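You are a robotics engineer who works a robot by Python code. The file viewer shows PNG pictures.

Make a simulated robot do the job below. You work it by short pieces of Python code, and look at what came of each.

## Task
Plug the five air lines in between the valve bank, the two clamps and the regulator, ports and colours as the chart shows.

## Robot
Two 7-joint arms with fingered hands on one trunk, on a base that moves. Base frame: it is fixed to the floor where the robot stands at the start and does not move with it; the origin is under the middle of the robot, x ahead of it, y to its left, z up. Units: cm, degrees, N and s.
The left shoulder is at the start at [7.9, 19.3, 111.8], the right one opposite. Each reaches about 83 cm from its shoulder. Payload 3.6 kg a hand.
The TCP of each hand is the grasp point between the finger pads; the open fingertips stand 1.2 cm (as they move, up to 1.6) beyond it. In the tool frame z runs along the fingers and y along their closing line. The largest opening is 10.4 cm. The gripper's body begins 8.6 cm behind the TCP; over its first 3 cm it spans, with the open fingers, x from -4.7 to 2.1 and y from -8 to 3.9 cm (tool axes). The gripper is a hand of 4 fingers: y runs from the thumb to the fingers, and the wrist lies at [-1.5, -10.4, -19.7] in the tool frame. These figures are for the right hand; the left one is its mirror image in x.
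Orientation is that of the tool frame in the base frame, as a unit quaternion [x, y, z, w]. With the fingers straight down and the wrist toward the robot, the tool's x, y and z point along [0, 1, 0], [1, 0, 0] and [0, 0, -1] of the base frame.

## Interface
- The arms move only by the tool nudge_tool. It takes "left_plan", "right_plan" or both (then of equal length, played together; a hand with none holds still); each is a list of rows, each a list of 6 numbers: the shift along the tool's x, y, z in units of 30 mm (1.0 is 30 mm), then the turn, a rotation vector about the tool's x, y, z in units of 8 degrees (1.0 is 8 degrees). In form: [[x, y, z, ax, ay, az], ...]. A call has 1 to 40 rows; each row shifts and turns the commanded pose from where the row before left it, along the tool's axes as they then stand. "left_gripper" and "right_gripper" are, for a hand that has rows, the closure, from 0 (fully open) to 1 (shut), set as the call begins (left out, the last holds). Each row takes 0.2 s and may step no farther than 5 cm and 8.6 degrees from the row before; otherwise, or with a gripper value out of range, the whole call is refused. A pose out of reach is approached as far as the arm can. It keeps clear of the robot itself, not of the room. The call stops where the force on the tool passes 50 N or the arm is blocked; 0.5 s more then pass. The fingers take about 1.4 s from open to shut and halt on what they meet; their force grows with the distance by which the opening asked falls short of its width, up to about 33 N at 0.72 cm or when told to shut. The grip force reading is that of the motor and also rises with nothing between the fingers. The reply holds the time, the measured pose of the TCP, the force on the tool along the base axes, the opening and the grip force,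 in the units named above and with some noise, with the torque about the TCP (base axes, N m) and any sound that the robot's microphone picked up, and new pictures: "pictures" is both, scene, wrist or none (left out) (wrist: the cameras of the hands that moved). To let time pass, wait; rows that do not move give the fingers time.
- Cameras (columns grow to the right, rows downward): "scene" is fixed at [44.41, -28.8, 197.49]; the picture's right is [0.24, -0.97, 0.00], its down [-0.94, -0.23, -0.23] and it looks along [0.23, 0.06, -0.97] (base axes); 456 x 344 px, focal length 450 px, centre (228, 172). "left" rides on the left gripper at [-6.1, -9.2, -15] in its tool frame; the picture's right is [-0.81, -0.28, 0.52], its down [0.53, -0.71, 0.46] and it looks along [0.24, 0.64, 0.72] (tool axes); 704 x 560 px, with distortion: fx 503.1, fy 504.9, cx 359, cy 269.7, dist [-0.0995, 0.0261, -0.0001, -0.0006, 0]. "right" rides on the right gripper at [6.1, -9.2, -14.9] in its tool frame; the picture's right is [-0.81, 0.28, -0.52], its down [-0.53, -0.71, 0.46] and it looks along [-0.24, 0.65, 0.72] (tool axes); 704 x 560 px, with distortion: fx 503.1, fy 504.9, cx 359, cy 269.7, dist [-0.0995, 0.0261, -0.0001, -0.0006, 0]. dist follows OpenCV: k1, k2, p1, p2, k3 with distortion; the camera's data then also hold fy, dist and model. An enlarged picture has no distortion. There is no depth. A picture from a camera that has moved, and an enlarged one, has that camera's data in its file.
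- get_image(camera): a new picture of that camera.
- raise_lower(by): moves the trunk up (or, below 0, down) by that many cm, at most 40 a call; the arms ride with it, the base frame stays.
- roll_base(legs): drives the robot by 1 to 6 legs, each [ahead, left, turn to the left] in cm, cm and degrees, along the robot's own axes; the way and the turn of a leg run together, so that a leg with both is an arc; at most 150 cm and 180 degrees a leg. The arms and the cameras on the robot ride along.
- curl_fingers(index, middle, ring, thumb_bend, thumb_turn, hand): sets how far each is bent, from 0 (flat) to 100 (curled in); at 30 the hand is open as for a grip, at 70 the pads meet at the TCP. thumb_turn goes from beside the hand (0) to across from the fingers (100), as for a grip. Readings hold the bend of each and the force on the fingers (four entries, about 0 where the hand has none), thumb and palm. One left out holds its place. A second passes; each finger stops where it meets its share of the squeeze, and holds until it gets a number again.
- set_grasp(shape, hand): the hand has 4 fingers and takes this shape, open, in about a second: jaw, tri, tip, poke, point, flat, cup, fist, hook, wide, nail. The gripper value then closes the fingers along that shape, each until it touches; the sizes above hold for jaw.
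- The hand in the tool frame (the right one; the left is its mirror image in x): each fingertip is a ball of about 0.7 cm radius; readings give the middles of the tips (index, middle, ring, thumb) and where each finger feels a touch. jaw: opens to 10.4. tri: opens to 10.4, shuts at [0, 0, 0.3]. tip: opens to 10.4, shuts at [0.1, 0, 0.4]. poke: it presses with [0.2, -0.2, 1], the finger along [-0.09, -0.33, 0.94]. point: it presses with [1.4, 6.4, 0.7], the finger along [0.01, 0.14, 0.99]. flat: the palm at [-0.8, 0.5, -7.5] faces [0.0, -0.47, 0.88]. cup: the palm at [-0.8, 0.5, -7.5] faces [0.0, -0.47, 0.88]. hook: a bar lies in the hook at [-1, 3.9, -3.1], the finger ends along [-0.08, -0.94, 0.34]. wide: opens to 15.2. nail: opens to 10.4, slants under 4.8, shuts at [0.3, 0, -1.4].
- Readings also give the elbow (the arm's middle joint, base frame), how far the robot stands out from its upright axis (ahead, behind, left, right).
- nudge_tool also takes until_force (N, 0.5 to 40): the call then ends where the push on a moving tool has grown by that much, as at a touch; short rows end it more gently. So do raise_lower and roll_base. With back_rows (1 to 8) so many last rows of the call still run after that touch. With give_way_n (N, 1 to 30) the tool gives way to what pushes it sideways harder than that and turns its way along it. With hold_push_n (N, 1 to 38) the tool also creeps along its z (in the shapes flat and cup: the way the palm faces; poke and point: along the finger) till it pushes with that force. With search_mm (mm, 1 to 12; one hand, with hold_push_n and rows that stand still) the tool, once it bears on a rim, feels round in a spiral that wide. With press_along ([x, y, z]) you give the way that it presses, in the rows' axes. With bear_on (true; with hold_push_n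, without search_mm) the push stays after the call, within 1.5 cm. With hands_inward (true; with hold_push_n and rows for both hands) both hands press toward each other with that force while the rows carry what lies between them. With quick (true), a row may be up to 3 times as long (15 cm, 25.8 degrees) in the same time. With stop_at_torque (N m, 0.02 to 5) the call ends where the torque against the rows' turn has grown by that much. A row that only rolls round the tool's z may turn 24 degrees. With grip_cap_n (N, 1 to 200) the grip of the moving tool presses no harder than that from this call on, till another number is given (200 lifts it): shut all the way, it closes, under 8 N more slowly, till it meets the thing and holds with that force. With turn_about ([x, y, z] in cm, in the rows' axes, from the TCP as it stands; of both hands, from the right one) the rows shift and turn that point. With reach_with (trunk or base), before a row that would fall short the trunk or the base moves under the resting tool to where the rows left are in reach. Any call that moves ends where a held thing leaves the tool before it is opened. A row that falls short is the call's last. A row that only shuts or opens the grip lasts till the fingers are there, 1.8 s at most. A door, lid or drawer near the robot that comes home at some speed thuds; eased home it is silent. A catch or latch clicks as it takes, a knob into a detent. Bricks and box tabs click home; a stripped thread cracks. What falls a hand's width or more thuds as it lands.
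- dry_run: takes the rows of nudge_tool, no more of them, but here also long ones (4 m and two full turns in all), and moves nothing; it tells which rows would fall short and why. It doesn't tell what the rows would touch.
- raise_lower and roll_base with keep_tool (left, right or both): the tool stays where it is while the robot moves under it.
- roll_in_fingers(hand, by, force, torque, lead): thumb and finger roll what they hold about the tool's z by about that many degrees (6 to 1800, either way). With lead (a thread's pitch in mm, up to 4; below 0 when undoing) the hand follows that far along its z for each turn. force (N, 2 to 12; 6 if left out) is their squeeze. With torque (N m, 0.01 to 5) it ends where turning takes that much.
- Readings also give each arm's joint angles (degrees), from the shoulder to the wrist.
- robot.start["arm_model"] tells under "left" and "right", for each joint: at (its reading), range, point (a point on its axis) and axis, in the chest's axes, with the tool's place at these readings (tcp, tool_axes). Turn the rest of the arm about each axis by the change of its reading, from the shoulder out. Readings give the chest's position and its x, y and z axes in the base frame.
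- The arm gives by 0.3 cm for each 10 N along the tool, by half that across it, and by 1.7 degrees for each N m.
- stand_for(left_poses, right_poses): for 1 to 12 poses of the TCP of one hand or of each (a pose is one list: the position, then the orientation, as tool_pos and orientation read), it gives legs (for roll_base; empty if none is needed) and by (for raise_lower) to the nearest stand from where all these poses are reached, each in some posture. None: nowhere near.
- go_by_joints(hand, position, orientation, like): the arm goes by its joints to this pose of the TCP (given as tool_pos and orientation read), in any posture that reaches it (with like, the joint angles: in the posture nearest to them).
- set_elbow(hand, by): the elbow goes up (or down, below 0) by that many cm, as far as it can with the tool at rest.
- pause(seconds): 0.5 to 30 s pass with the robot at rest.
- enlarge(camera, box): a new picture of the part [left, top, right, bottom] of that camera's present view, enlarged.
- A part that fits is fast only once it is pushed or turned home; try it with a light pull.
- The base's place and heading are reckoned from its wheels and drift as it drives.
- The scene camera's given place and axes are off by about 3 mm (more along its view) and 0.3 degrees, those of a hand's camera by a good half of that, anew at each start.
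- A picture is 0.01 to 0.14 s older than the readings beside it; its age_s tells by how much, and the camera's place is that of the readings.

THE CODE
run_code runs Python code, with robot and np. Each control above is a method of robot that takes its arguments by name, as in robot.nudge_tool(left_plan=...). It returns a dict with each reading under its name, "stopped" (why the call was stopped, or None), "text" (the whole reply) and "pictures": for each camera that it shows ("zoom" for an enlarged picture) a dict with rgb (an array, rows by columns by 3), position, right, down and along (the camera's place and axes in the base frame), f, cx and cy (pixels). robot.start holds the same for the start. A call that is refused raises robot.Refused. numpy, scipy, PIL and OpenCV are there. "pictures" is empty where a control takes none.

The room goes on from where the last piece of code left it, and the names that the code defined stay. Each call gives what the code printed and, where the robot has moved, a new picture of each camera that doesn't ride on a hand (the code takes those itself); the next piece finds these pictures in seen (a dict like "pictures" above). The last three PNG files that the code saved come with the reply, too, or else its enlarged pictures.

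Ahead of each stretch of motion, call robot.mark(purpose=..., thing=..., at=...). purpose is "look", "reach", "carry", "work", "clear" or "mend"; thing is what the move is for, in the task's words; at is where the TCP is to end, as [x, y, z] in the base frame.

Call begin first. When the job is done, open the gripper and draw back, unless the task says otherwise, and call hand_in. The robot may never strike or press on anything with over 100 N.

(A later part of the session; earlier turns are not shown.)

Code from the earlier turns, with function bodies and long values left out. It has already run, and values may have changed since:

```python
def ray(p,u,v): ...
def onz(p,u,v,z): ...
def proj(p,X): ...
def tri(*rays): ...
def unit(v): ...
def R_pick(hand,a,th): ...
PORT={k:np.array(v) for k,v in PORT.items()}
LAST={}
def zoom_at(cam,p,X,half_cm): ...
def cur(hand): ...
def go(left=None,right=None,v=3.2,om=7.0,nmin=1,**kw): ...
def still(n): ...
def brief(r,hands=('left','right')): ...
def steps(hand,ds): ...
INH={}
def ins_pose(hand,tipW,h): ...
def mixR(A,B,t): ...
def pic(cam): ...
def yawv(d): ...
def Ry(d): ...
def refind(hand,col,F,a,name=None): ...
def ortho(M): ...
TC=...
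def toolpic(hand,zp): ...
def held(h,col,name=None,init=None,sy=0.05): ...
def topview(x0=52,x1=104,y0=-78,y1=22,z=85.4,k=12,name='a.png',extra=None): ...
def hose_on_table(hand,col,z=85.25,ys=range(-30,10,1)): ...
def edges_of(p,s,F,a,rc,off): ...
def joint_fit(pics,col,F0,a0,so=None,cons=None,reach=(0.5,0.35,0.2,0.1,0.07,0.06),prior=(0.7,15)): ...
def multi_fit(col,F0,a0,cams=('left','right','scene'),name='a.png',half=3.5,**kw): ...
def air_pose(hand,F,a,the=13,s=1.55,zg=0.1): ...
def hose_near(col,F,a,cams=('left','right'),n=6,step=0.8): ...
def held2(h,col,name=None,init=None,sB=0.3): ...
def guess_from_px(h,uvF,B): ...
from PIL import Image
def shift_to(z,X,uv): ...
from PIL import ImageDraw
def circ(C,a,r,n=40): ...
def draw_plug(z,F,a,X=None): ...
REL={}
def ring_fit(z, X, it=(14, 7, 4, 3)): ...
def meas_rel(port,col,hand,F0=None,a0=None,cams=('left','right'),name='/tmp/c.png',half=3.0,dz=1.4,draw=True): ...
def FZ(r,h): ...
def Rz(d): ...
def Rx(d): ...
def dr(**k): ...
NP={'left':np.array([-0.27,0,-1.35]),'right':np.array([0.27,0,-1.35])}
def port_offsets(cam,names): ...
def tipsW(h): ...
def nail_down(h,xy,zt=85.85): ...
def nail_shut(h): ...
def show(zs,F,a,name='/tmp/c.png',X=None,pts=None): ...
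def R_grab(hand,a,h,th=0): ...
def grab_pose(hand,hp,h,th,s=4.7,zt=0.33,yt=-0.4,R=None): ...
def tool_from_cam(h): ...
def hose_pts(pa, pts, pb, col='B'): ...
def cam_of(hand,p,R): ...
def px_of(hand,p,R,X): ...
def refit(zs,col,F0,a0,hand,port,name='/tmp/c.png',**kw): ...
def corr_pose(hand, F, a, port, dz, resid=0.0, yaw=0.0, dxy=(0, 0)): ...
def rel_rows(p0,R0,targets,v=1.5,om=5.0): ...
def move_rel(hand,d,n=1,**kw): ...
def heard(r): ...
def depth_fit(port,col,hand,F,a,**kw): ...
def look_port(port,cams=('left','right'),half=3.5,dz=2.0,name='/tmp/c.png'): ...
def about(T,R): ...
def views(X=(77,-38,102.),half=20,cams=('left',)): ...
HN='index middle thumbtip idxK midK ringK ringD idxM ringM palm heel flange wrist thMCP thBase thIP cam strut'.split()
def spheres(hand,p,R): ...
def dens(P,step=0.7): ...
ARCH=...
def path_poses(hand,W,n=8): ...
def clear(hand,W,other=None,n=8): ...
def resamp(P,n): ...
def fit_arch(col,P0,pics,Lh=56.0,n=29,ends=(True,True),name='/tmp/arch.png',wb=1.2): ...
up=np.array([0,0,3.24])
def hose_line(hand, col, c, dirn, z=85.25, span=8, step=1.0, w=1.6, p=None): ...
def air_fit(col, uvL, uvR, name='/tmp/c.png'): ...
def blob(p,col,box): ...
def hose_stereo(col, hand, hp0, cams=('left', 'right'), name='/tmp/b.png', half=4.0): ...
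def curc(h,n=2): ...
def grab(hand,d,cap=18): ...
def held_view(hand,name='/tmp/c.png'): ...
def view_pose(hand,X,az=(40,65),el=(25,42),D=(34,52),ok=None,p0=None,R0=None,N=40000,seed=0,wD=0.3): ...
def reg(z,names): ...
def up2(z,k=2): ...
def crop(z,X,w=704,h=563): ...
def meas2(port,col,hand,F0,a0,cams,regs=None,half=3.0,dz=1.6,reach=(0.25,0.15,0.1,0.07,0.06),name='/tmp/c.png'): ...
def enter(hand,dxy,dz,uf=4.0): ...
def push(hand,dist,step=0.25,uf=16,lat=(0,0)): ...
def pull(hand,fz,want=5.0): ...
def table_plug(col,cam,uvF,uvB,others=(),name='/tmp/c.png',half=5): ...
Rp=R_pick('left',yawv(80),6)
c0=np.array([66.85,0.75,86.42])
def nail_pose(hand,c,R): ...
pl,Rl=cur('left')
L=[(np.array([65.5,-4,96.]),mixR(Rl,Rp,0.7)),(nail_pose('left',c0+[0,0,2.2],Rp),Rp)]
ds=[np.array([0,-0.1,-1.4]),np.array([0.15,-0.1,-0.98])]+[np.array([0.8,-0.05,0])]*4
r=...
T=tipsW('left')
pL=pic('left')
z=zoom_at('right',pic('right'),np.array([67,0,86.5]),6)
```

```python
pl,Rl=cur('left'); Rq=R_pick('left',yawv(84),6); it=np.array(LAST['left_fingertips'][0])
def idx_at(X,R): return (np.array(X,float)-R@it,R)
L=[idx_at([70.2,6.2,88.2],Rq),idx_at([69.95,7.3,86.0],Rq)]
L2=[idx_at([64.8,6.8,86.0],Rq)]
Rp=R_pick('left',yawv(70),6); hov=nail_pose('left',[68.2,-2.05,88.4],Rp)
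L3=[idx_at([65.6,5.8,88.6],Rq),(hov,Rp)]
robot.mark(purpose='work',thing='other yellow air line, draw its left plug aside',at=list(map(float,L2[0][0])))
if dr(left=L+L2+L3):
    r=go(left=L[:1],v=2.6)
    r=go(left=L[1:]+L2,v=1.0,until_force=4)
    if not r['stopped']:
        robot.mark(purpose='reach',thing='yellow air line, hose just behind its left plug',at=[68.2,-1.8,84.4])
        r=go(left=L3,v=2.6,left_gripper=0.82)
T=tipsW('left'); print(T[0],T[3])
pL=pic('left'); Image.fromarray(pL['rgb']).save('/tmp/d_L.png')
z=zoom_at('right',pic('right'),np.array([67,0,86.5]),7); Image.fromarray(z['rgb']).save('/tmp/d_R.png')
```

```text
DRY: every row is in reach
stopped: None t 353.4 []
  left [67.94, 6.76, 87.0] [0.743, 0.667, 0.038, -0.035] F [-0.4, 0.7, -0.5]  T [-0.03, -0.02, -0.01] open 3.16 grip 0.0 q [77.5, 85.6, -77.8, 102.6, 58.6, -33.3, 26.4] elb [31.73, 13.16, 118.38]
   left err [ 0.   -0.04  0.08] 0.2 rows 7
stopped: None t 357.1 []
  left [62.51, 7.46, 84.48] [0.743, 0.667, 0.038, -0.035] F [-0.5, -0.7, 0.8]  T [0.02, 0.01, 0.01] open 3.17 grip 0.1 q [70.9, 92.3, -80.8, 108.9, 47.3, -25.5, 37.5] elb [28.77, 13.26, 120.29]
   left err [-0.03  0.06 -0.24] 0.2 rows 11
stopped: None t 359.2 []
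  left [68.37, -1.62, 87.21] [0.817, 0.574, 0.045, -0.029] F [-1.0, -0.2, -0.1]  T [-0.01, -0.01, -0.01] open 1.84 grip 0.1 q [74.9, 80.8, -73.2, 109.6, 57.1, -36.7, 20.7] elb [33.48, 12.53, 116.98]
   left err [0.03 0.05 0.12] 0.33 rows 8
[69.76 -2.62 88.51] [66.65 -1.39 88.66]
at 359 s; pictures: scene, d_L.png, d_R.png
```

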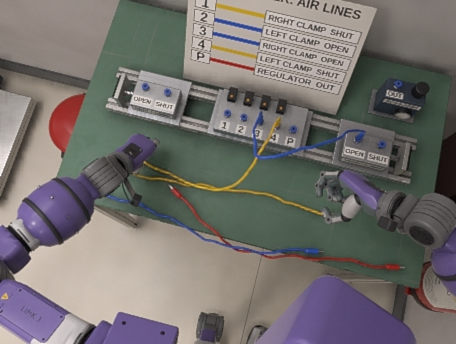

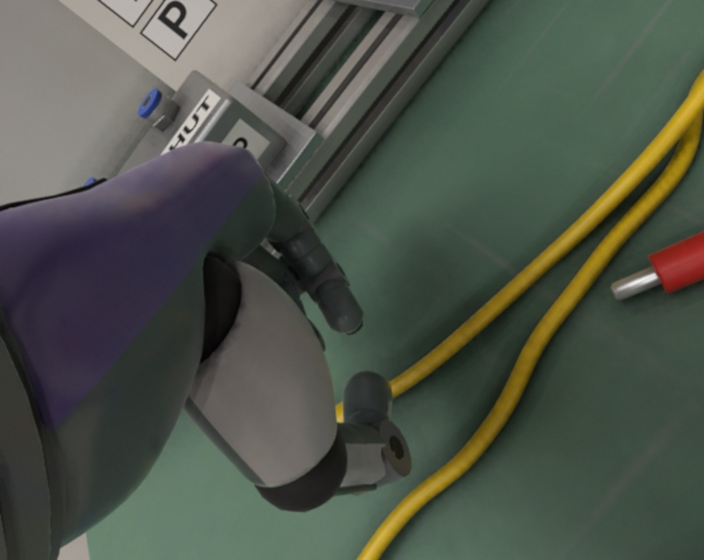

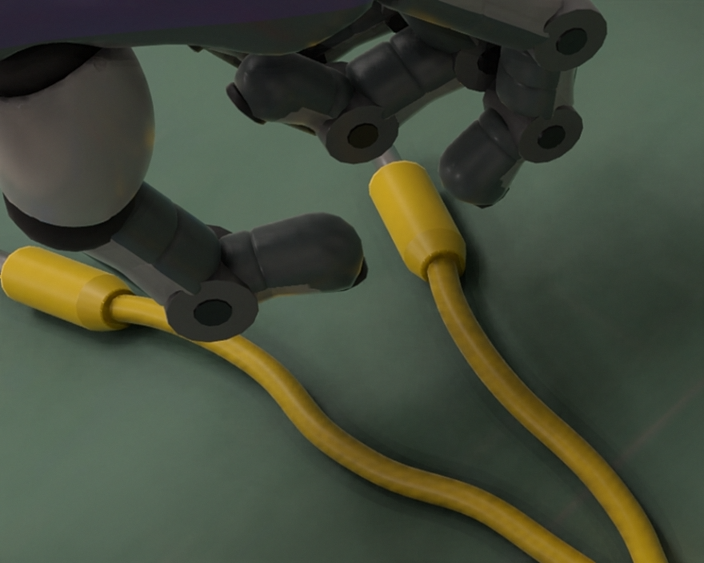

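```python
print(hose_line('left','Y',(67.7,-4,0),yawv(72),span=4,z=85.35,p=pL,w=0.9))
r=nail_down('left',(68.2,-2.1),zt=85.7)
T=tipsW('left')
if min(T[0][2],T[3][2])<85.95:
    r=nail_shut('left')
    robot.mark(purpose='carry',thing='yellow air line, left plug to left clamp SHUT',at=[85.5,-3.5,102])
    r=robot.nudge_tool(left_plan=steps('left',[np.array([0,0,0.8])]*2+[np.array([0.1,0,1.2])]*2),grip_cap_n=12); brief(r,('left',)); print(r['left_fingertips'],r['left_finger forces'])
z=zoom_at('right',pic('right'),np.array([68,0,88.5]),7); Image.fromarray(z['rgb']).save('/tmp/d_R.png')
```

```text
[[-4.   66.84 -7.93  0.74]
 [-3.   67.   -6.93  0.74]
 [-2.   67.19 -5.94  0.8 ]
 [-1.   67.37 -4.94  0.74]
 [ 0.   67.57 -3.96  0.74]
 [ 1.   67.81 -2.98  0.76]
 [ 2.   68.09 -2.02  0.74]]
stopped: stopped in row 6 (left hand): the force on the tool changed by as much as was asked; the commanded pose now lies on the row's line, as far along as the tool got t 361.4 []
  left [68.26, -1.78, 84.53] [0.817, 0.574, 0.045, -0.029] F [0.1, 0.8, 1.0]  T [0.02, 0.02, -0.01] open 1.84 grip 0.1 q [71.8, 78.7, -74.1, 107.2, 52.7, -33.8, 23.2] elb [34.03, 12.32, 115.78]
  left index [69.65 -2.78 85.83] thumb [66.54 -1.55 85.98] touch []
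stopped: None t 363.3 []
  left [68.27, -1.78, 84.57] [0.817, 0.575, 0.042, -0.029] F [0.6, 0.3, 2.4] [0.73, 0.07, 2.57] T [-0.02, 0.02, 0.0] open 0.04 grip 5.4 q [71.9, 78.7, -74.1, 107.0, 53.6, -33.8, 22.7] elb [34.03, 12.32, 115.78]
  left index [68.55 -2.45 85.81] thumb [66.93 -1.76 86.05] touch [array([68.81, -2.94, 85.06])]
[[-0.41, 0.49, -1.29], [0.78, -0.41, -5.36], [2.52, -0.69, -6.09], [-0.28, -1.27, -1.52]]
stopped: None t 364.6 []
  left [68.41, -1.91, 88.41] [0.817, 0.575, 0.043, -0.03] F [-0.2, 0.5, -0.2]  T [-0.01, -0.02, 0.04] open 0.0 grip 5.1 q [75.0, 81.3, -71.4, 110.6, 59.1, -38.8, 19.7] elb [33.35, 12.77, 117.1]
[[-0.38, 0.47, -1.27], [0.85, -0.24, -5.81], [2.48, -0.41, -6.46], [-0.28, -1.27, -1.52]] [0.0, 0.0, 0.0, 0.1, 0.0, 0.1]
at 365 s; pictures: scene, d_R.png
```

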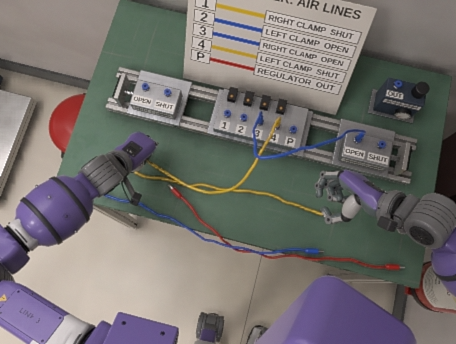

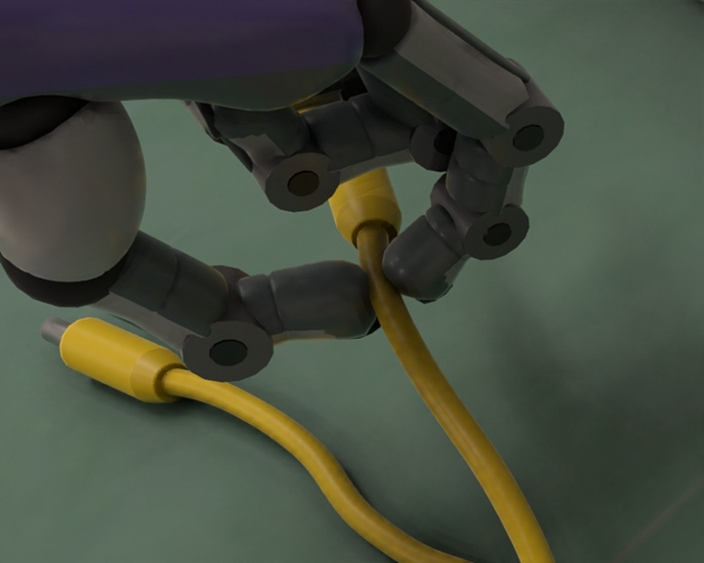

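```python
INH['left']=(np.array([4.3,-0.15,-0.4]),unit(np.array([1,0.08,0.13])))
pi_,Ri=ins_pose('left',PORT['LS']+[-0.3,0,2.8],8); print(pi_,Ri[:,2])
pl,Rl=cur('left')
L=[(np.array([70,-1,96.]),mixR(Rl,Ri,0.3)),(np.array([76.5,-1.5,101.3]),mixR(Rl,Ri,0.75)),(pi_,Ri)]
def lows(hand,W,tipT,n=2):
    for p_,R_ in path_poses(hand,W,n):
        C,rr=spheres(hand,p_,R_); i=(C[:,2]-rr).argmin(); print(p_,'tip',p_+R_@tipT,'low',HN[i],C[i]-[0,0,rr[i]],'cam',C[16])
lows('left',L,np.array([5.7,0,-0.3]))
del ARCH['Y2']; clear('left',L)
if dr(left=L):
    r=go(left=L,v=2.4,om=6,grip_cap_n=20,left_gripper=1.0); print(r['left_fingertips'])
    r=robot.pause(seconds=1.0)
    pL=pic('left'); pR=pic('right'); Image.fromarray(pL['rgb']).save('/tmp/d_L.png'); Image.fromarray(pR['rgb']).save('/tmp/d_R.png')
    zs=look_port('LS',cams=('right','scene'),half=5,dz=3.5)
```

```text
[ 85.92  -3.19 102.26] [ 0.98 -0.15 -0.13]
[69.2  -1.46 92.2 ] tip [69.88  4.21 92.  ] low thumbtip [67.43 -1.36 91.  ] cam [ 56.47  -4.71 106.57]
[70. -1. 96.] tip [69.57  4.5  94.52] low thumbtip [68.31 -1.37 94.61] cam [ 56.17  -3.92 109.39]
[73.25 -1.25 98.65] tip [71.69  3.06 95.25] low thumbtip [71.89 -2.3  97.21] cam [ 58.02  -4.54 110.32]
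[ 76.5  -1.5 101.3] tip [74.65  0.8  96.41] low middle [77.15  0.04 99.84] cam [ 60.47  -6.1  111.34]
[ 81.21  -2.35 101.78] tip [79.61 -1.35 96.4 ] low ringD [77.48  0.27 99.41] cam [ 65.07  -7.98 111.11]
[ 85.92  -3.19 102.26] tip [84.83 -3.49 96.67] low ringM [78.42  0.33 98.77] cam [ 69.94  -9.96 111.08]
CLEAR left {'B1': (13.3, 'wrist', 3.0, [72.0, -28.0, 108.0]), 'right': (25.4, 'wrist', 3.0, [64.0, -42.0, 109.0])}
DRY: every row is in reach
stopped: None t 370.0 []
  left [85.97, -3.09, 102.32] [0.027, 0.75, -0.075, 0.656] F [-0.4, -0.4, 1.1]  T [0.02, -0.04, 0.03] open 0.0 grip 8.9 q [54.9, 48.4, -40.3, 101.9, -22.8, -65.7, 169.5] elb [40.07, 4.1, 103.43]
   left err [0.05 0.1  0.06] 0.13 rows 25
[[-0.38, 0.47, -1.27], [0.81, -0.25, -5.93], [2.48, -0.41, -6.46], [-0.24, -1.1, -1.46]]
at 371 s; pictures: scene, d_L.png, d_R.png, c.png
```

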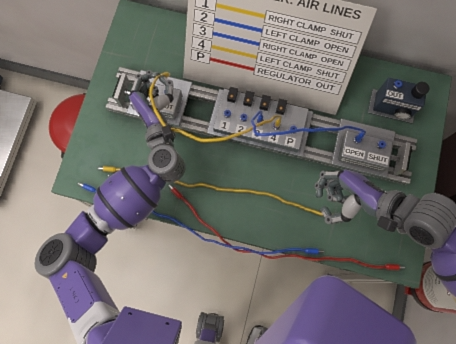

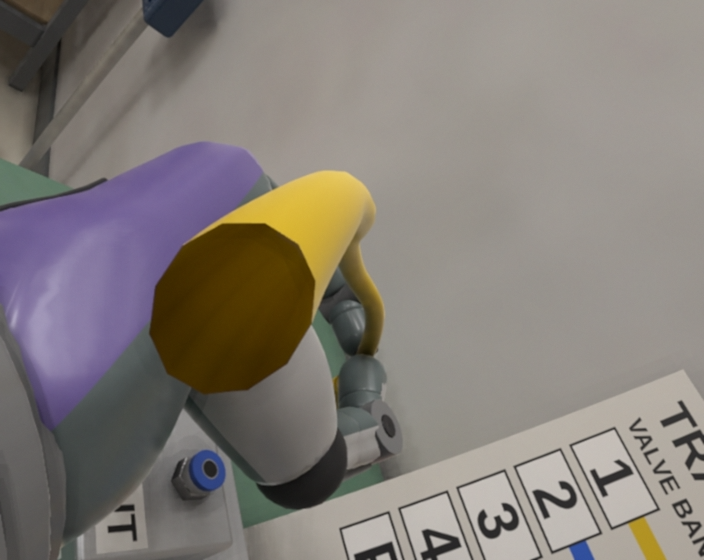

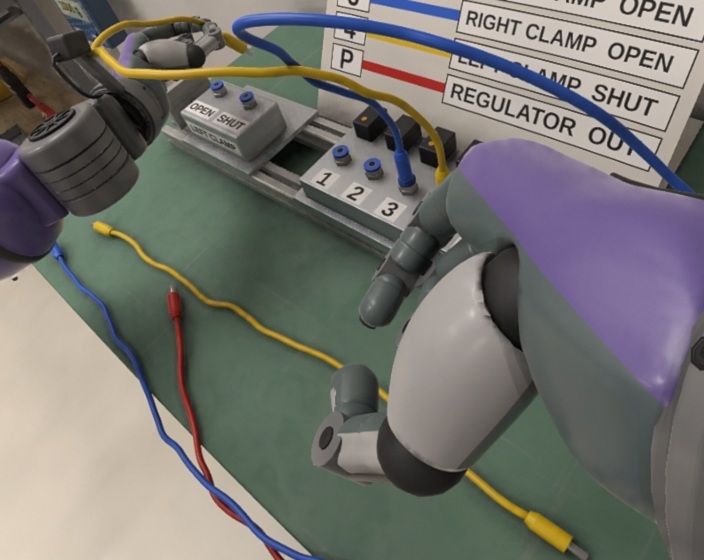

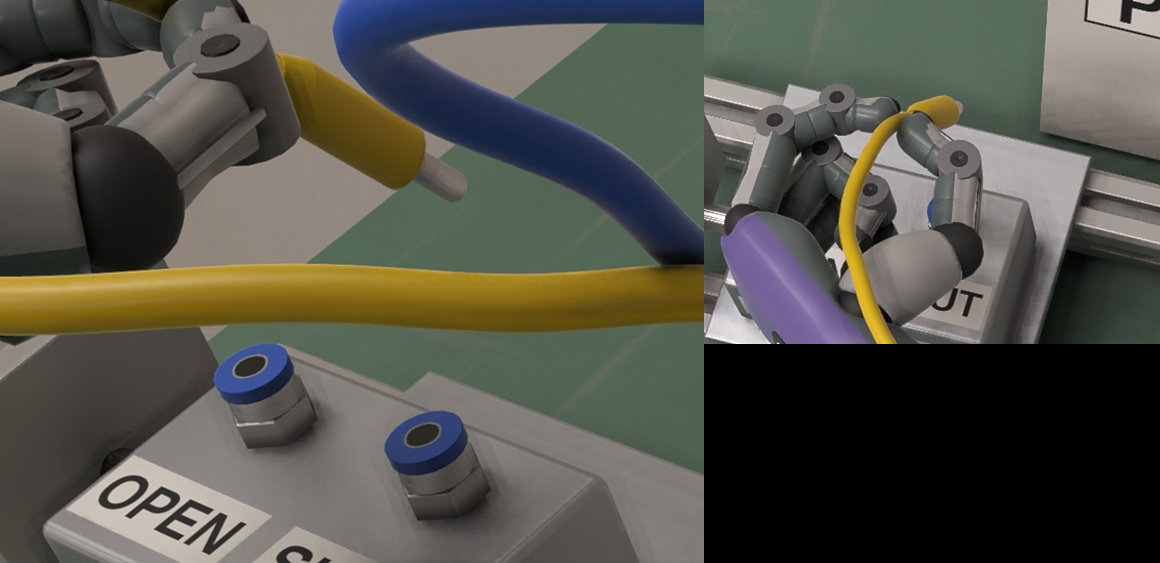

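```python
pl,Rl=curc('left'); camL=pl+Rl@TC['left'][0]
z1=zoom_at('right',pic('right'),camL+[4,0,-2],10); z2=zoom_at('scene',pic('scene'),camL+[6,-5,-3],16)
Image.fromarray(z1['rgb']).save('/tmp/d_R.png'); Image.fromarray(z2['rgb']).resize((912,688),Image.BICUBIC).save('/tmp/d_S.png')
zr=reg(zs[0],['LS']); zsn=dict(zs[1]); zsn['position']=np.array(zsn['position'])+[0.18,-0.17,0.06]
tp,e=tri(ray(zr,455,186),ray(zsn,957-704,106)); Bp,e2=tri(ray(zr,290,72),ray(zsn,912-704,113)); print(tp,e,Bp,e2,np.linalg.norm(tp-Bp))
a0=unit(tp-Bp); F,a=refit([zr,up2(zsn,2)],'Y',tp-1.4*a0,a0,'left','LS')
```

```text
reg LS [-0.04  0.02 -0.  ] grow -0.4 n 90 rms 0.30
[88.12 -3.76 97.71] [0.022, 0.022] [ 86.11  -2.99 101.  ] [0.102, 0.102] 3.9274447605595295
tip-hole [ 2.96 -0.13  3.69] axis [ 0.57 -0.08 -0.82] tilt 34.9 cost 24.3 inhand [ 3.38 -0.1   1.89] [0.74 0.06 0.67]
at 371 s; pictures: d_R.png, d_S.png, c.png
```

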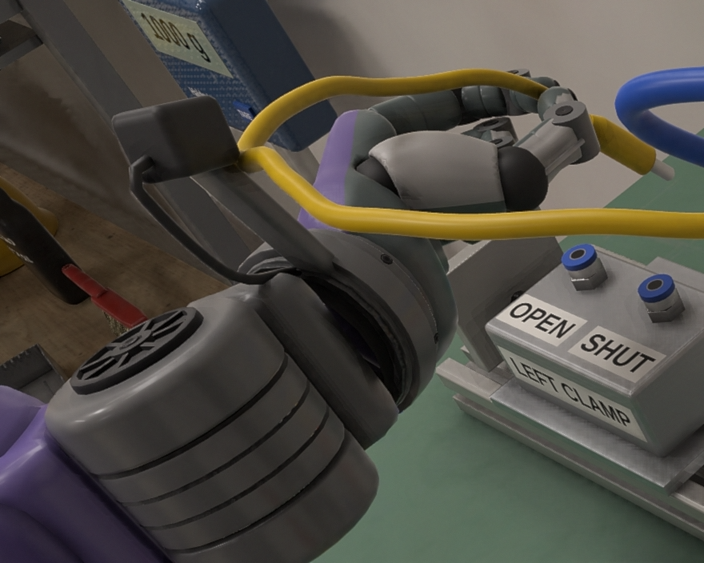

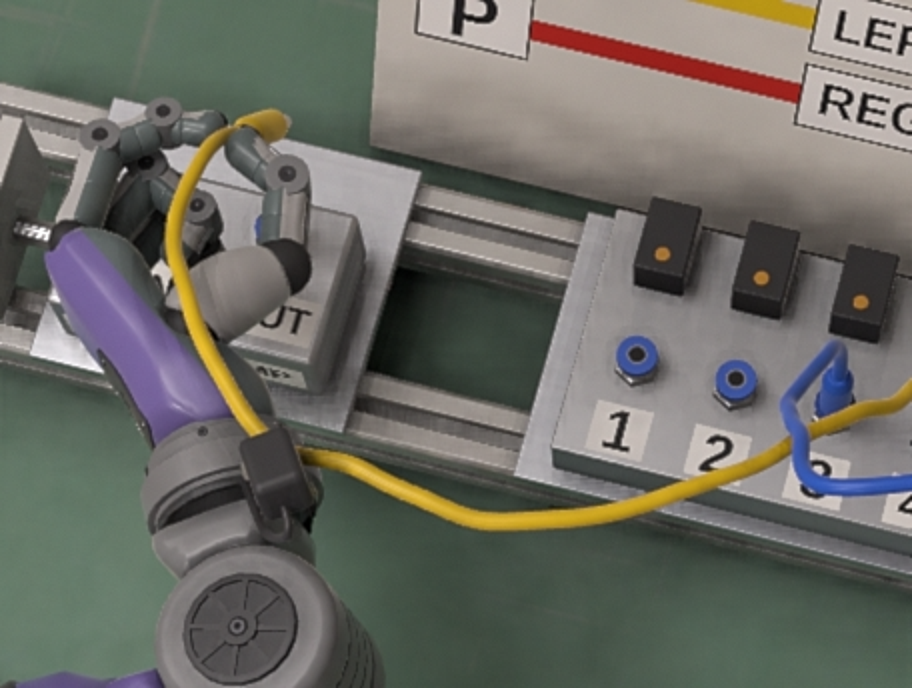

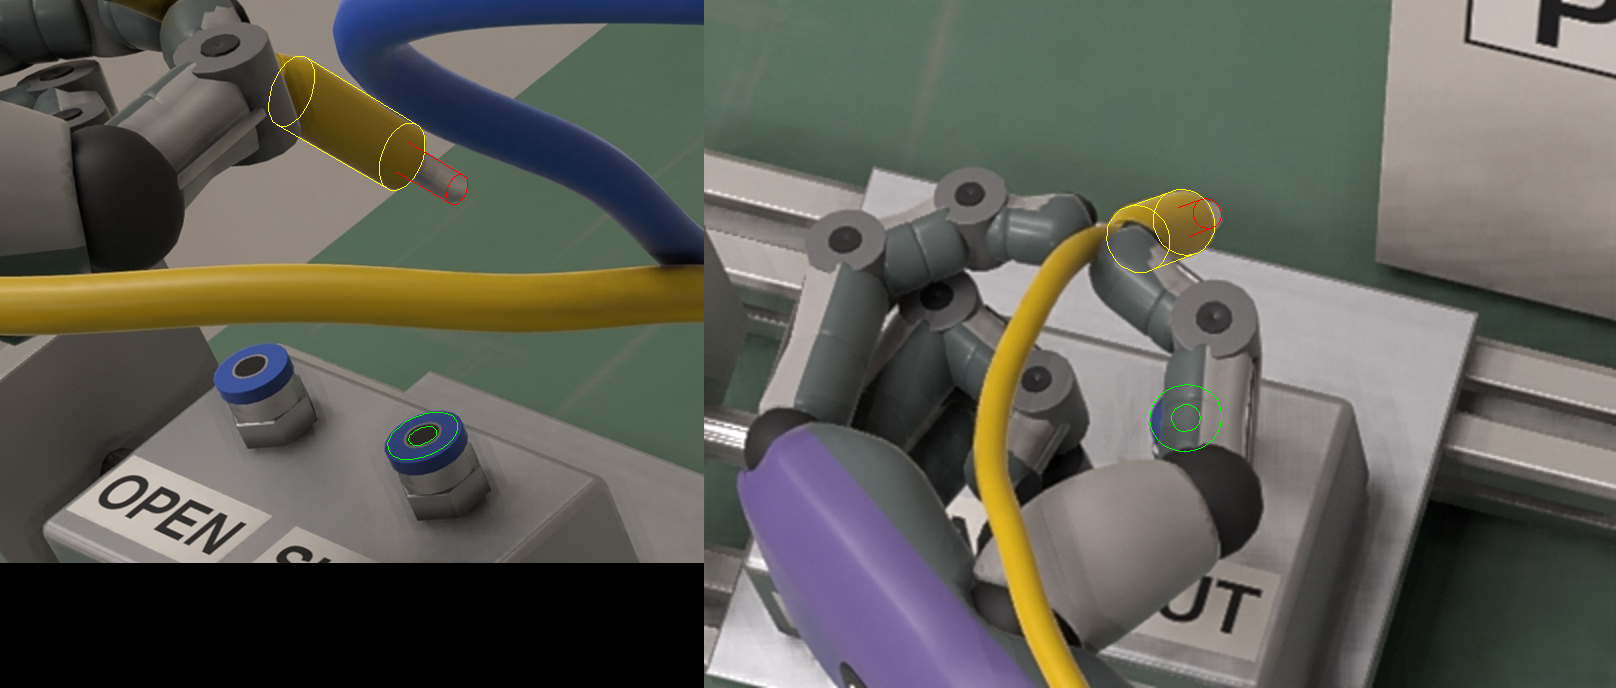

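```python
am=robot.start['arm_model']['left']; 
try: print([j['range'] for j in (am['joints'] if 'joints' in am else am)])
except Exception as e: print({k:(v['range'] if isinstance(v,dict) and 'range' in v else None) for k,v in am.items()})
(p0,R0),(p1,R1),(F1,a1)=corr_pose('left',F,a,'LS',1.8,resid=6,yaw=0)
print(p1,R1[:,2]); clear('left',[(p1,R1)])
rows=rel_rows(p0,R0,[(p1,R1)],v=0.9,om=4)
d=robot.dry_run(left_plan=rows); print(d['text'][:260])
if 'every row' in d['text']:
    r=robot.nudge_tool(left_plan=rows+still(2),until_force=4); brief(r); print(r['left_fingertips'])
    zs=look_port('LS',cams=('right','scene'),half=5,dz=3.5)
    Image.fromarray(pic('right')['rgb']).save('/tmp/d_R.png')
```

```text
{'at': None, 'range': None, 'point': None, 'axis': None, 'slides': None, 'tcp': None, 'tool_axes': None}
[ 85.57  -3.2  100.89] [ 0.8  -0.12 -0.59]
CLEAR left {'B1': (11.8, 'wrist', 1.0, [72.0, -28.0, 108.0]), 'right': (24.7, 'wrist', 0.75, [64.0, -42.0, 109.0])}
every row is in reach
left fingertips at the last pose, as now bent (base frame): [[84.9, -2.6, 102.0], [80.4, -2.8, 103.7], [78.9, -2.9, 102.7], [84.4, -4.2, 102.0]]
stopped: None t 373.2 []
  left [85.66, -3.34, 100.75] [0.03, 0.891, -0.053, 0.45] F [0.0, -0.7, -0.6] [0.14, 0.15, -0.48] T [0.03, 0.0, -0.02] open 0.0 grip 8.6 q [65.3, 46.0, -38.3, 101.4, 4.8, -83.6, 136.3] elb [43.7, 3.38, 105.18]
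  right [62.86, -42.94, 109.26] [0.529, 0.764, 0.129, -0.346] F [0.2, -0.9, 0.3] [0.28, 0.03, -0.15] T [0.03, -0.02, -0.03] open 1.95 grip 0.1 q [99.3, 59.0, -65.8, 119.8, 100.5, -57.9, 50.2] elb [44.13, -81.75, 117.62]
[[-0.53, 0.51, -1.29], [0.81, -0.25, -5.93], [2.48, -0.41, -6.46], [-0.24, -1.1, -1.46]]
at 373 s; pictures: scene, c.png, d_R.png
```

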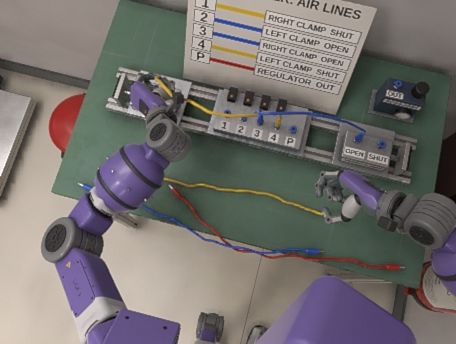

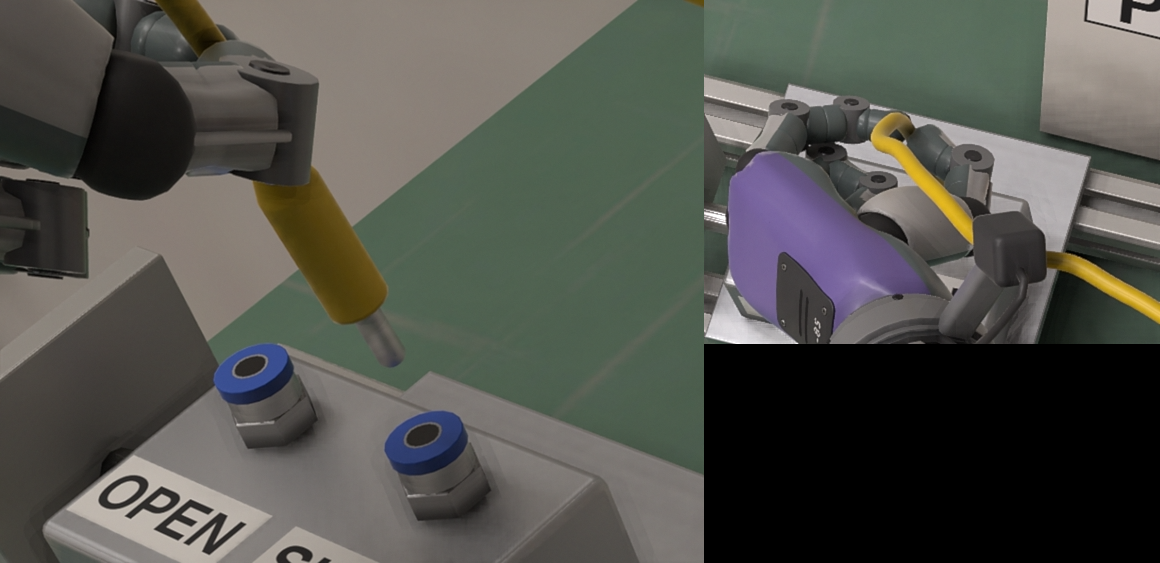

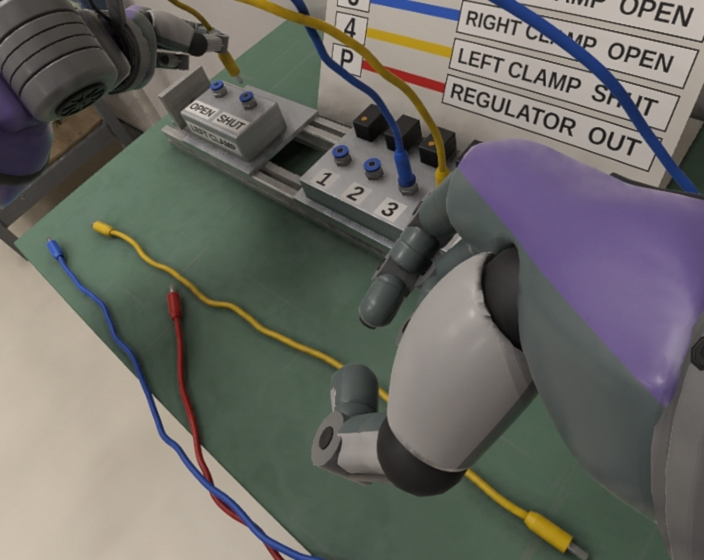

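```python
pL=pic('left'); im=Image.fromarray(pL['rgb']); d=ImageDraw.Draw(im)
for q,c in [(PORT['LS'],(0,255,0)),(F1+1.4*a1,(255,0,0)),(F1,(255,255,0))]:
    u,v=proj(pL,q); d.ellipse([u-3,v-3,u+3,v+3],outline=c); print(u,v)
im.save('/tmp/d_L.png')
```

```text
304.50147551468456 455.555764413906
316.50687948535403 439.42474943647665
323.4893334602289 425.68652505536545
at 373 s; pictures: d_L.png
```

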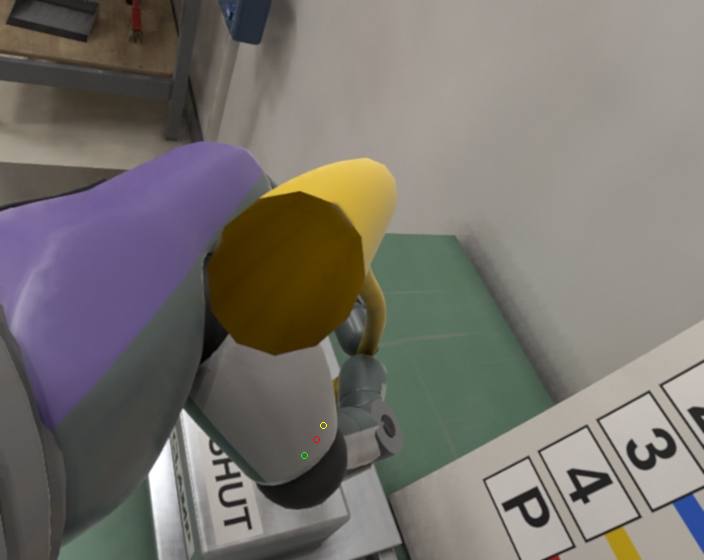

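```python
zA=reg(zoom_at('right',pic('right'),PORT['LS']+[0,0,2.2],3.6),['LS']); pA=curc('left')
pS=pic('scene'); zS=zoom_at('scene',pS,np.array([80,-28,105.]),28); pR=pic('right')
g=[PORT['3']+up,(83,-27.3,101),(80,-27,108),(78,-29,114),(79,-36,116),(81,-44,111),(83.5,-50,103),PORT['RO']+up]
P=fit_arch('B',g,[zS,pR]); ARCH['B1']=dens(np.vstack([PORT['3'],P,PORT['RO']])); print(P[4:22:3])
pl,Rl=cur('left'); cm=pl+Rl@TC['left'][0]
ARCH['Y2']=dens([PORT['4'],PORT['4']+up,(82,-30.5,102),(79,-25,108),(77,-17,112),cm+[1.5,0,-1.5],pl+[-2,0,8],pl])
V=view_pose('right',PORT['LS'],az=(24,38),el=(14,26),D=(38,52),ok=lambda P:(P[:,2]>96)&(P[:,1]<-22),wD=0.1,N=120000)
for pv,Rv in V:
    clear('right',[(pv,Rv)]); dr(right=[(pv,Rv)])
```

```text
reg LS [-0.04  0.02 -0.01] grow -0.3 n 90 rms 0.26
[[ 81.69 -26.95 103.49]
 [ 78.62 -27.21 108.59]
 [ 77.04 -28.54 114.13]
 [ 77.19 -33.11 117.46]
 [ 78.7  -38.31 115.5 ]
 [ 80.51 -42.02 111.19]]
27.9 [ 60.53 -31.77 101.87] [ 0.14  0.3  -0.94] [ 38.  25.  52. 153.  79.]
28.3 [ 60.16 -31.61 101.21] [ 0.17  0.4  -0.9 ] [ 38.  24.  52. 139. 111.]
28.4 [ 60.99 -31.55 102.72] [ 0.2   0.29 -0.93] [ 37.  26.  51. 120. 101.]
28.5 [ 61.05 -31.83 102.  ] [ 0.18  0.28 -0.94] [ 37.  25.  51. 122.  82.]
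28.6 [ 57.52 -27.06 100.83] [-0.09  0.52 -0.85] [ 38.  26.  51. 282.  85.]
CLEAR right {'B1': (10.9, 'idxM', 0.12, [79.0, -39.0, 114.0]), 'Y2': (15.0, 'idxK', 1.0, [79.0, -25.0, 108.0]), 'left': (15.0, 'idxK', 1.0, [68.0, -11.0, 112.0])}
DRY: every row is in reach
CLEAR right {'B1': (11.0, 'idxM', 0.12, [79.0, -39.0, 114.0]), 'Y2': (15.6, 'idxK', 0.88, [80.0, -26.0, 107.0]), 'left': (15.7, 'idxK', 1.0, [68.0, -11.0, 112.0])}
DRY: every row is in reach
CLEAR right {'B1': (10.9, 'idxM', 0.12, [79.0, -39.0, 114.0]), 'Y2': (14.7, 'idxK', 1.0, [79.0, -25.0, 108.0]), 'left': (14.6, 'idxK', 1.0, [68.0, -11.0, 112.0])}
DRY: every row is in reach
CLEAR right {'B1': (10.9, 'idxM', 0.12, [79.0, -39.0, 114.0]), 'Y2': (14.7, 'idxK', 1.0, [79.0, -25.0, 108.0]), 'left': (15.0, 'idxK', 1.0, [68.0, -11.0, 112.0])}
DRY: every row is in reach
CLEAR right {'B1': (10.9, 'idxM', 0.12, [79.0, -39.0, 114.0]), 'Y2': (15.5, 'idxK', 0.62, [79.0, -26.0, 107.0]), 'left': (12.4, 'idxK', 1.0, [68.0, -11.0, 112.0])}
DRY: every row is in reach
at 373 s; pictures: scene, arch.png
```

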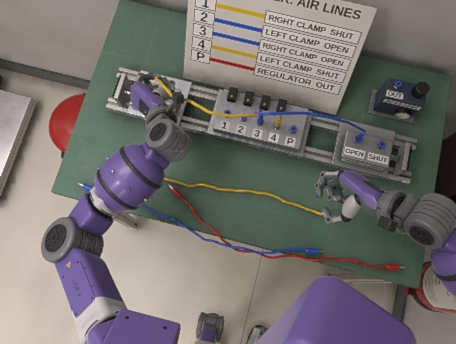

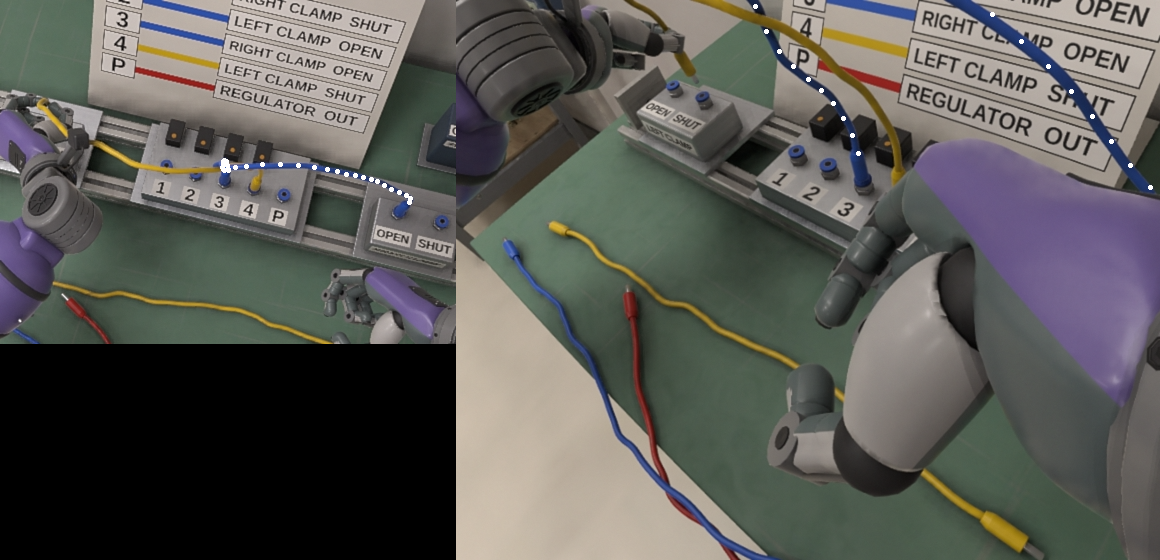

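```python
V=view_pose('right',PORT['LS']+[0,0,2.5],az=(26,31),el=(15,21),D=(38,50),ok=lambda P:(P[:,2]>96)&(P[:,1]<-20),wD=0.1,N=120000)
pv,Rv=V[0]; clear('right',[(pv,Rv)])
robot.mark(purpose='look',thing='yellow plug over left clamp SHUT, second view',at=list(map(float,pv)))
if dr(right=[(pv,Rv)]):
    r=go(right=[(pv,Rv)])
    zB=reg(zoom_at('right',pic('right'),PORT['LS']+[0,0,2.2],3.6),['LS']); print(curc('left')[0]-pA[0])
    show([zA,zB],F1,a1,X=PORT['LS'])
```

```text
33.0 [ 58.67 -28.17 100.92] [ 0.25  0.3  -0.92] [ 31.  21.  50. 153.  79.]
33.2 [ 59.27 -28.52 101.1 ] [ 0.29  0.28 -0.92] [ 31.  21.  49. 122.  82.]
33.2 [ 59.28 -28.33 101.62] [ 0.3   0.3  -0.91] [ 31.  21.  49. 120. 101.]
33.5 [ 58.4  -27.81 100.67] [ 0.28  0.39 -0.88] [ 31.  20.  50. 139. 111.]
33.6 [ 58.45 -28.43 101.41] [ 0.31  0.3  -0.9 ] [ 30.  20.  50. 118. 101.]
CLEAR right {'B1': (11.1, 'idxM', 0.12, [79.0, -39.0, 115.0]), 'Y2': (15.7, 'idxK', 0.75, [79.0, -25.0, 108.0]), 'left': (12.8, 'idxK', 1.0, [68.0, -11.0, 112.0])}
DRY: every row is in reach
stopped: None t 375.7 []
  right [58.42, -28.21, 100.94] [0.658, 0.726, 0.2, -0.012] F [0.2, 0.0, 0.5]  T [0.02, 0.01, -0.01] open 1.95 grip 0.1 q [99.1, 15.9, -91.5, 138.0, 20.2, -103.5, 110.6] elb [56.18, -62.43, 113.08]
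   right err [-0.25 -0.04  0.02] 0.24 rows 10
  reg LS [-0.22  0.24 -0.17] grow -0.5 n 90 rms 0.33
[ 0.   -0.    0.01]
at 376 s; pictures: scene, c.png
```

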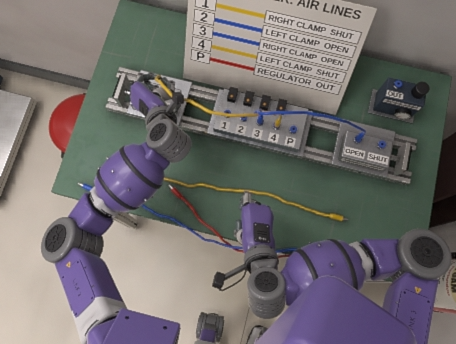

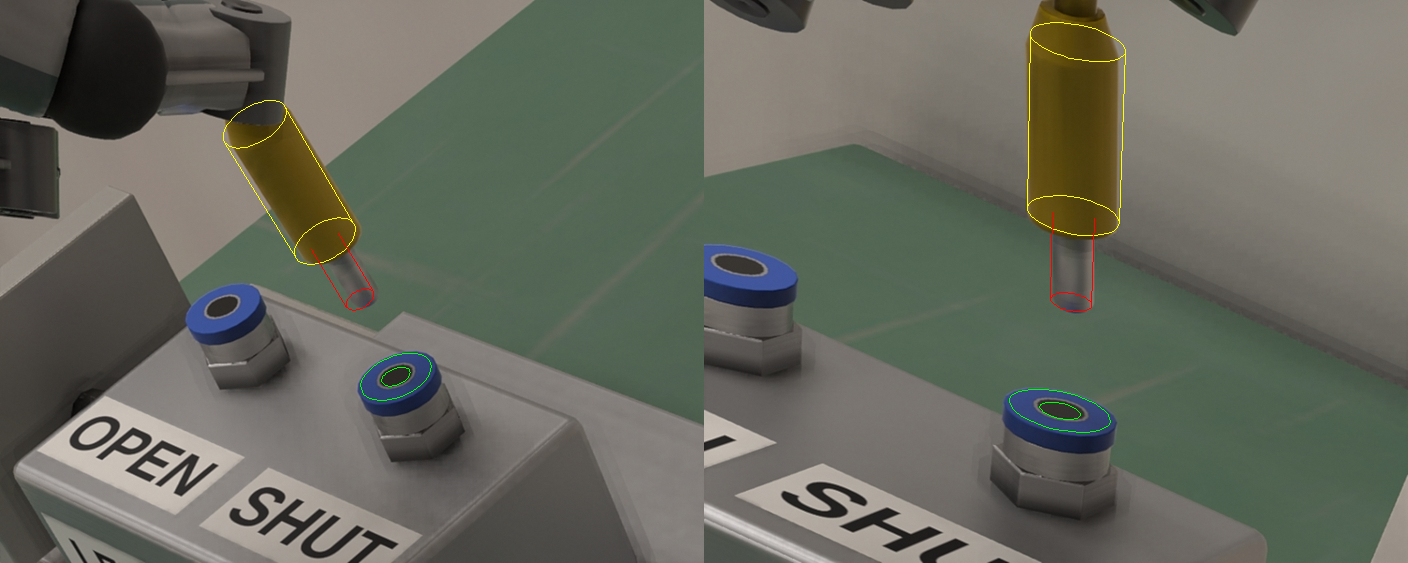

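```python
F,a=refit([zA,zB],'Y',F1,a1,'left','LS',reach=(0.2,0.12,0.1,0.07,0.06))
im=Image.open('/tmp/c.png'); W=Image.new('RGB',(1400,800)); W.paste(im.crop((200,80,470,430)).resize((617,800),Image.BICUBIC),(0,0)); W.paste(im.crop((930,0,1230,460)).resize((522,800),Image.BICUBIC),(700,0)); W.save('/tmp/c.png')
```

```text
tip-hole [0.23 0.11 1.65] axis [ 0.12 -0.03 -0.99] tilt 7.2 cost 24.1 inhand [3.4  0.09 2.21] [0.73 0.05 0.69]
at 376 s; pictures: c.png
```

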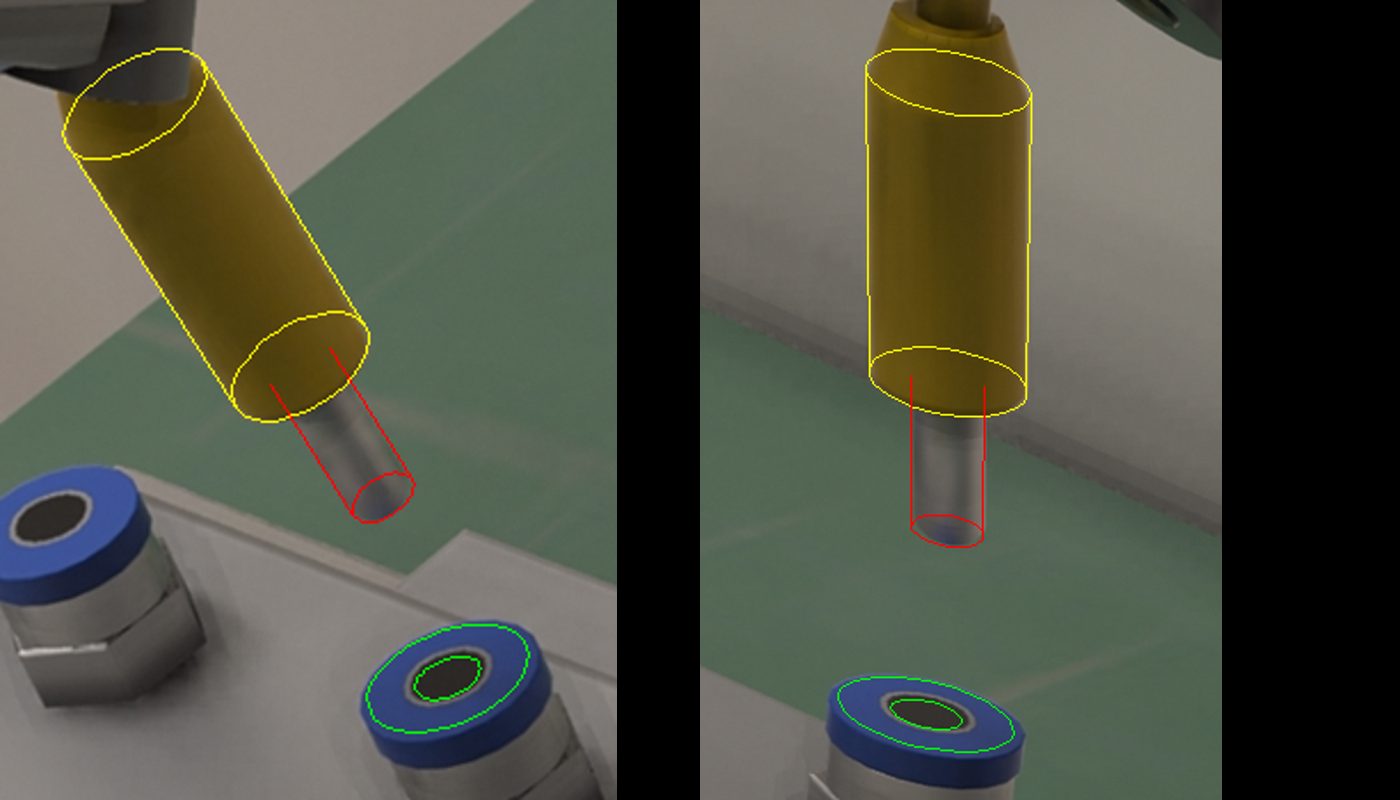

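```python
def one_view(port,col,hand,cam,F0,a0,name='/tmp/c.png',half=3.0,dz=1.8,regs=None):
    z=reg(zoom_at(cam,pic(cam),PORT[port]+[0,0,dz],half),regs or [port]); REL['zs']=[z]
    out=joint_fit([z],col,F0,a0,so=[1e-3],reach=(0.2,0.12,0.1,0.07,0.06)); F,a=out[0],unit(out[1])
    # keep the predicted depth along the ray
    c=np.array(z['position']); tip=F+1.4*a; t0=F0+1.4*a0; d=unit(tip-c); tip=c+d*((t0-c)@d)
    print('pred tip-hole',t0-PORT[port],'seen',tip-PORT[port],'axis',a)
    im=draw_plug(z,F,a,PORT[port]); W=Image.new('RGB',(im.size[0]*2,im.size[1])); W.paste(im,(0,0)); W.paste(Image.fromarray(z['rgb']),(im.size[0],0)); W.save(name)
    return tip-1.4*a0,a0
robot.mark(purpose='carry',thing='yellow air line, left plug to left clamp SHUT',at=[85.4,-3.45,99.3])
pa=curc('left',4); d=np.array([-0.23,-0.11,-1.38]); r=move_rel('left',d,3,until_force=3); brief(r,('left',)); pb=curc('left',4); dm=(pb[0]+pb[1]@np.array([4.4,0.1,3.2]))-(pa[0]+pa[1]@np.array([4.4,0.1,3.2])); print('moved',dm)
F,a=one_view('LS','Y','left','right',F+dm,a)
```

```text
stopped: None t 376.7 []
  left [85.36, -3.21, 99.41] [0.03, 0.891, -0.053, 0.451] F [0.0, -0.6, -0.1]  T [-0.01, 0.0, 0.01] open 0.0 grip 9.0 q [64.1, 46.4, -39.7, 101.1, 3.9, -82.3, 138.4] elb [43.18, 3.46, 104.86]
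moved [-0.13 -0.11 -1.46]
  reg LS [-0.23  0.24 -0.17] grow -0.5 n 83 rms 0.47
pred tip-hole [0.1  0.01 0.2 ] seen [0.08 0.1  0.28] axis [ 0.14 -0.03 -0.99]
at 377 s; pictures: scene, c.png
```

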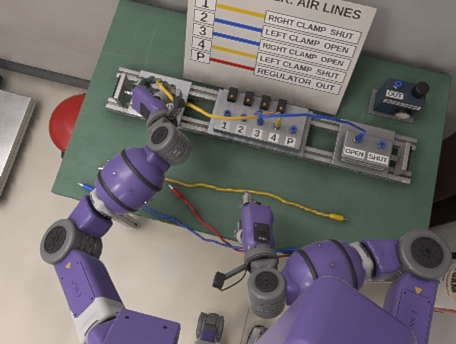

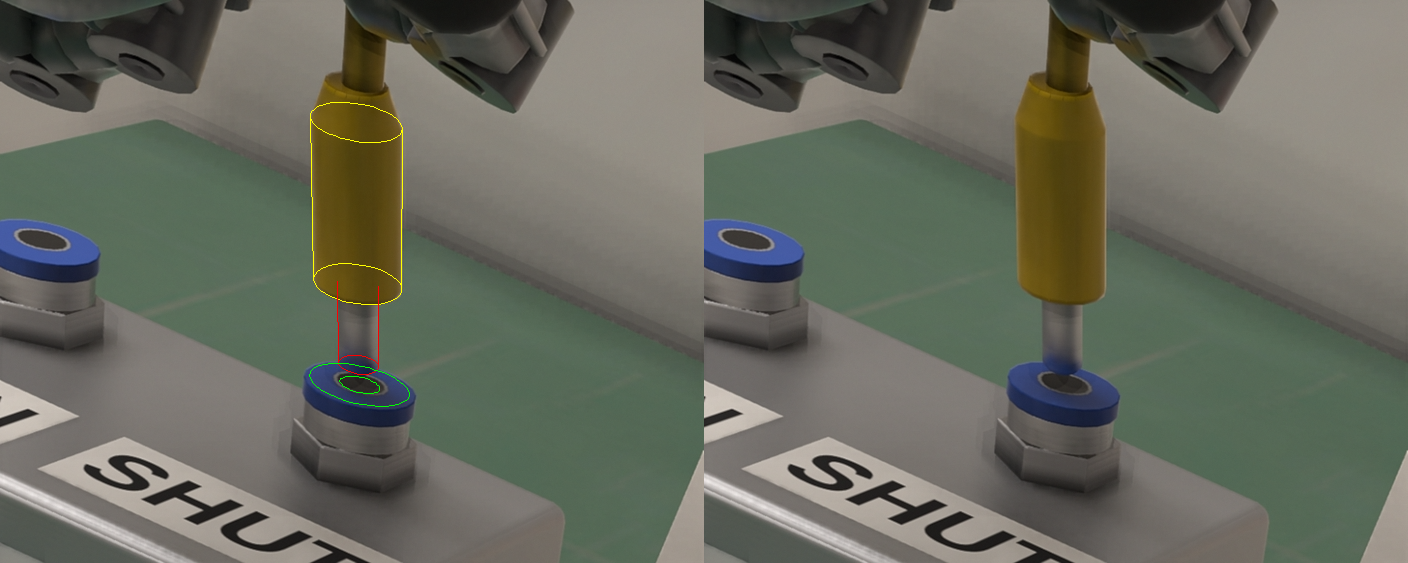

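```python
robot.mark(purpose='work',thing='yellow air line plug, into left clamp SHUT',at=[85.9,-3.4,97.3])
r,d=enter('left',(-0.03,-0.07),0.3,uf=3.5)
F,a=one_view('LS','Y','left','right',F+d*[1,1,0.8],a)
```

```text
stopped: stopped in row 5 (left hand): the force on the tool changed by as much as was asked; the commanded pose now lies on the row's line, as far along as the tool got t 378.4 []
  left [85.27, -3.3, 98.8] [0.03, 0.891, -0.053, 0.45] F [-0.3, -0.6, 0.7]  T [-0.01, -0.02, 0.0] open 0.0 grip 14.2 q [63.2, 46.1, -39.7, 100.6, 3.2, -81.6, 138.9] elb [43.32, 3.37, 104.76]
[[-0.53, 0.51, -1.29], [0.81, -0.25, -5.93], [2.48, -0.41, -6.46], [-0.27, -1.11, -1.48]] [0.0, 0.0, 0.0, 0.0, 0.1, 0.1]
moved [-0.08 -0.04 -0.65]
  reg LS [-0.23  0.23 -0.19] grow -0.5 n 79 rms 0.30
pred tip-hole [ 0.01  0.06 -0.24] seen [-0.   -0.02 -0.36] axis [ 0.15 -0.02 -0.99]
at 378 s; pictures: scene, c.png
```

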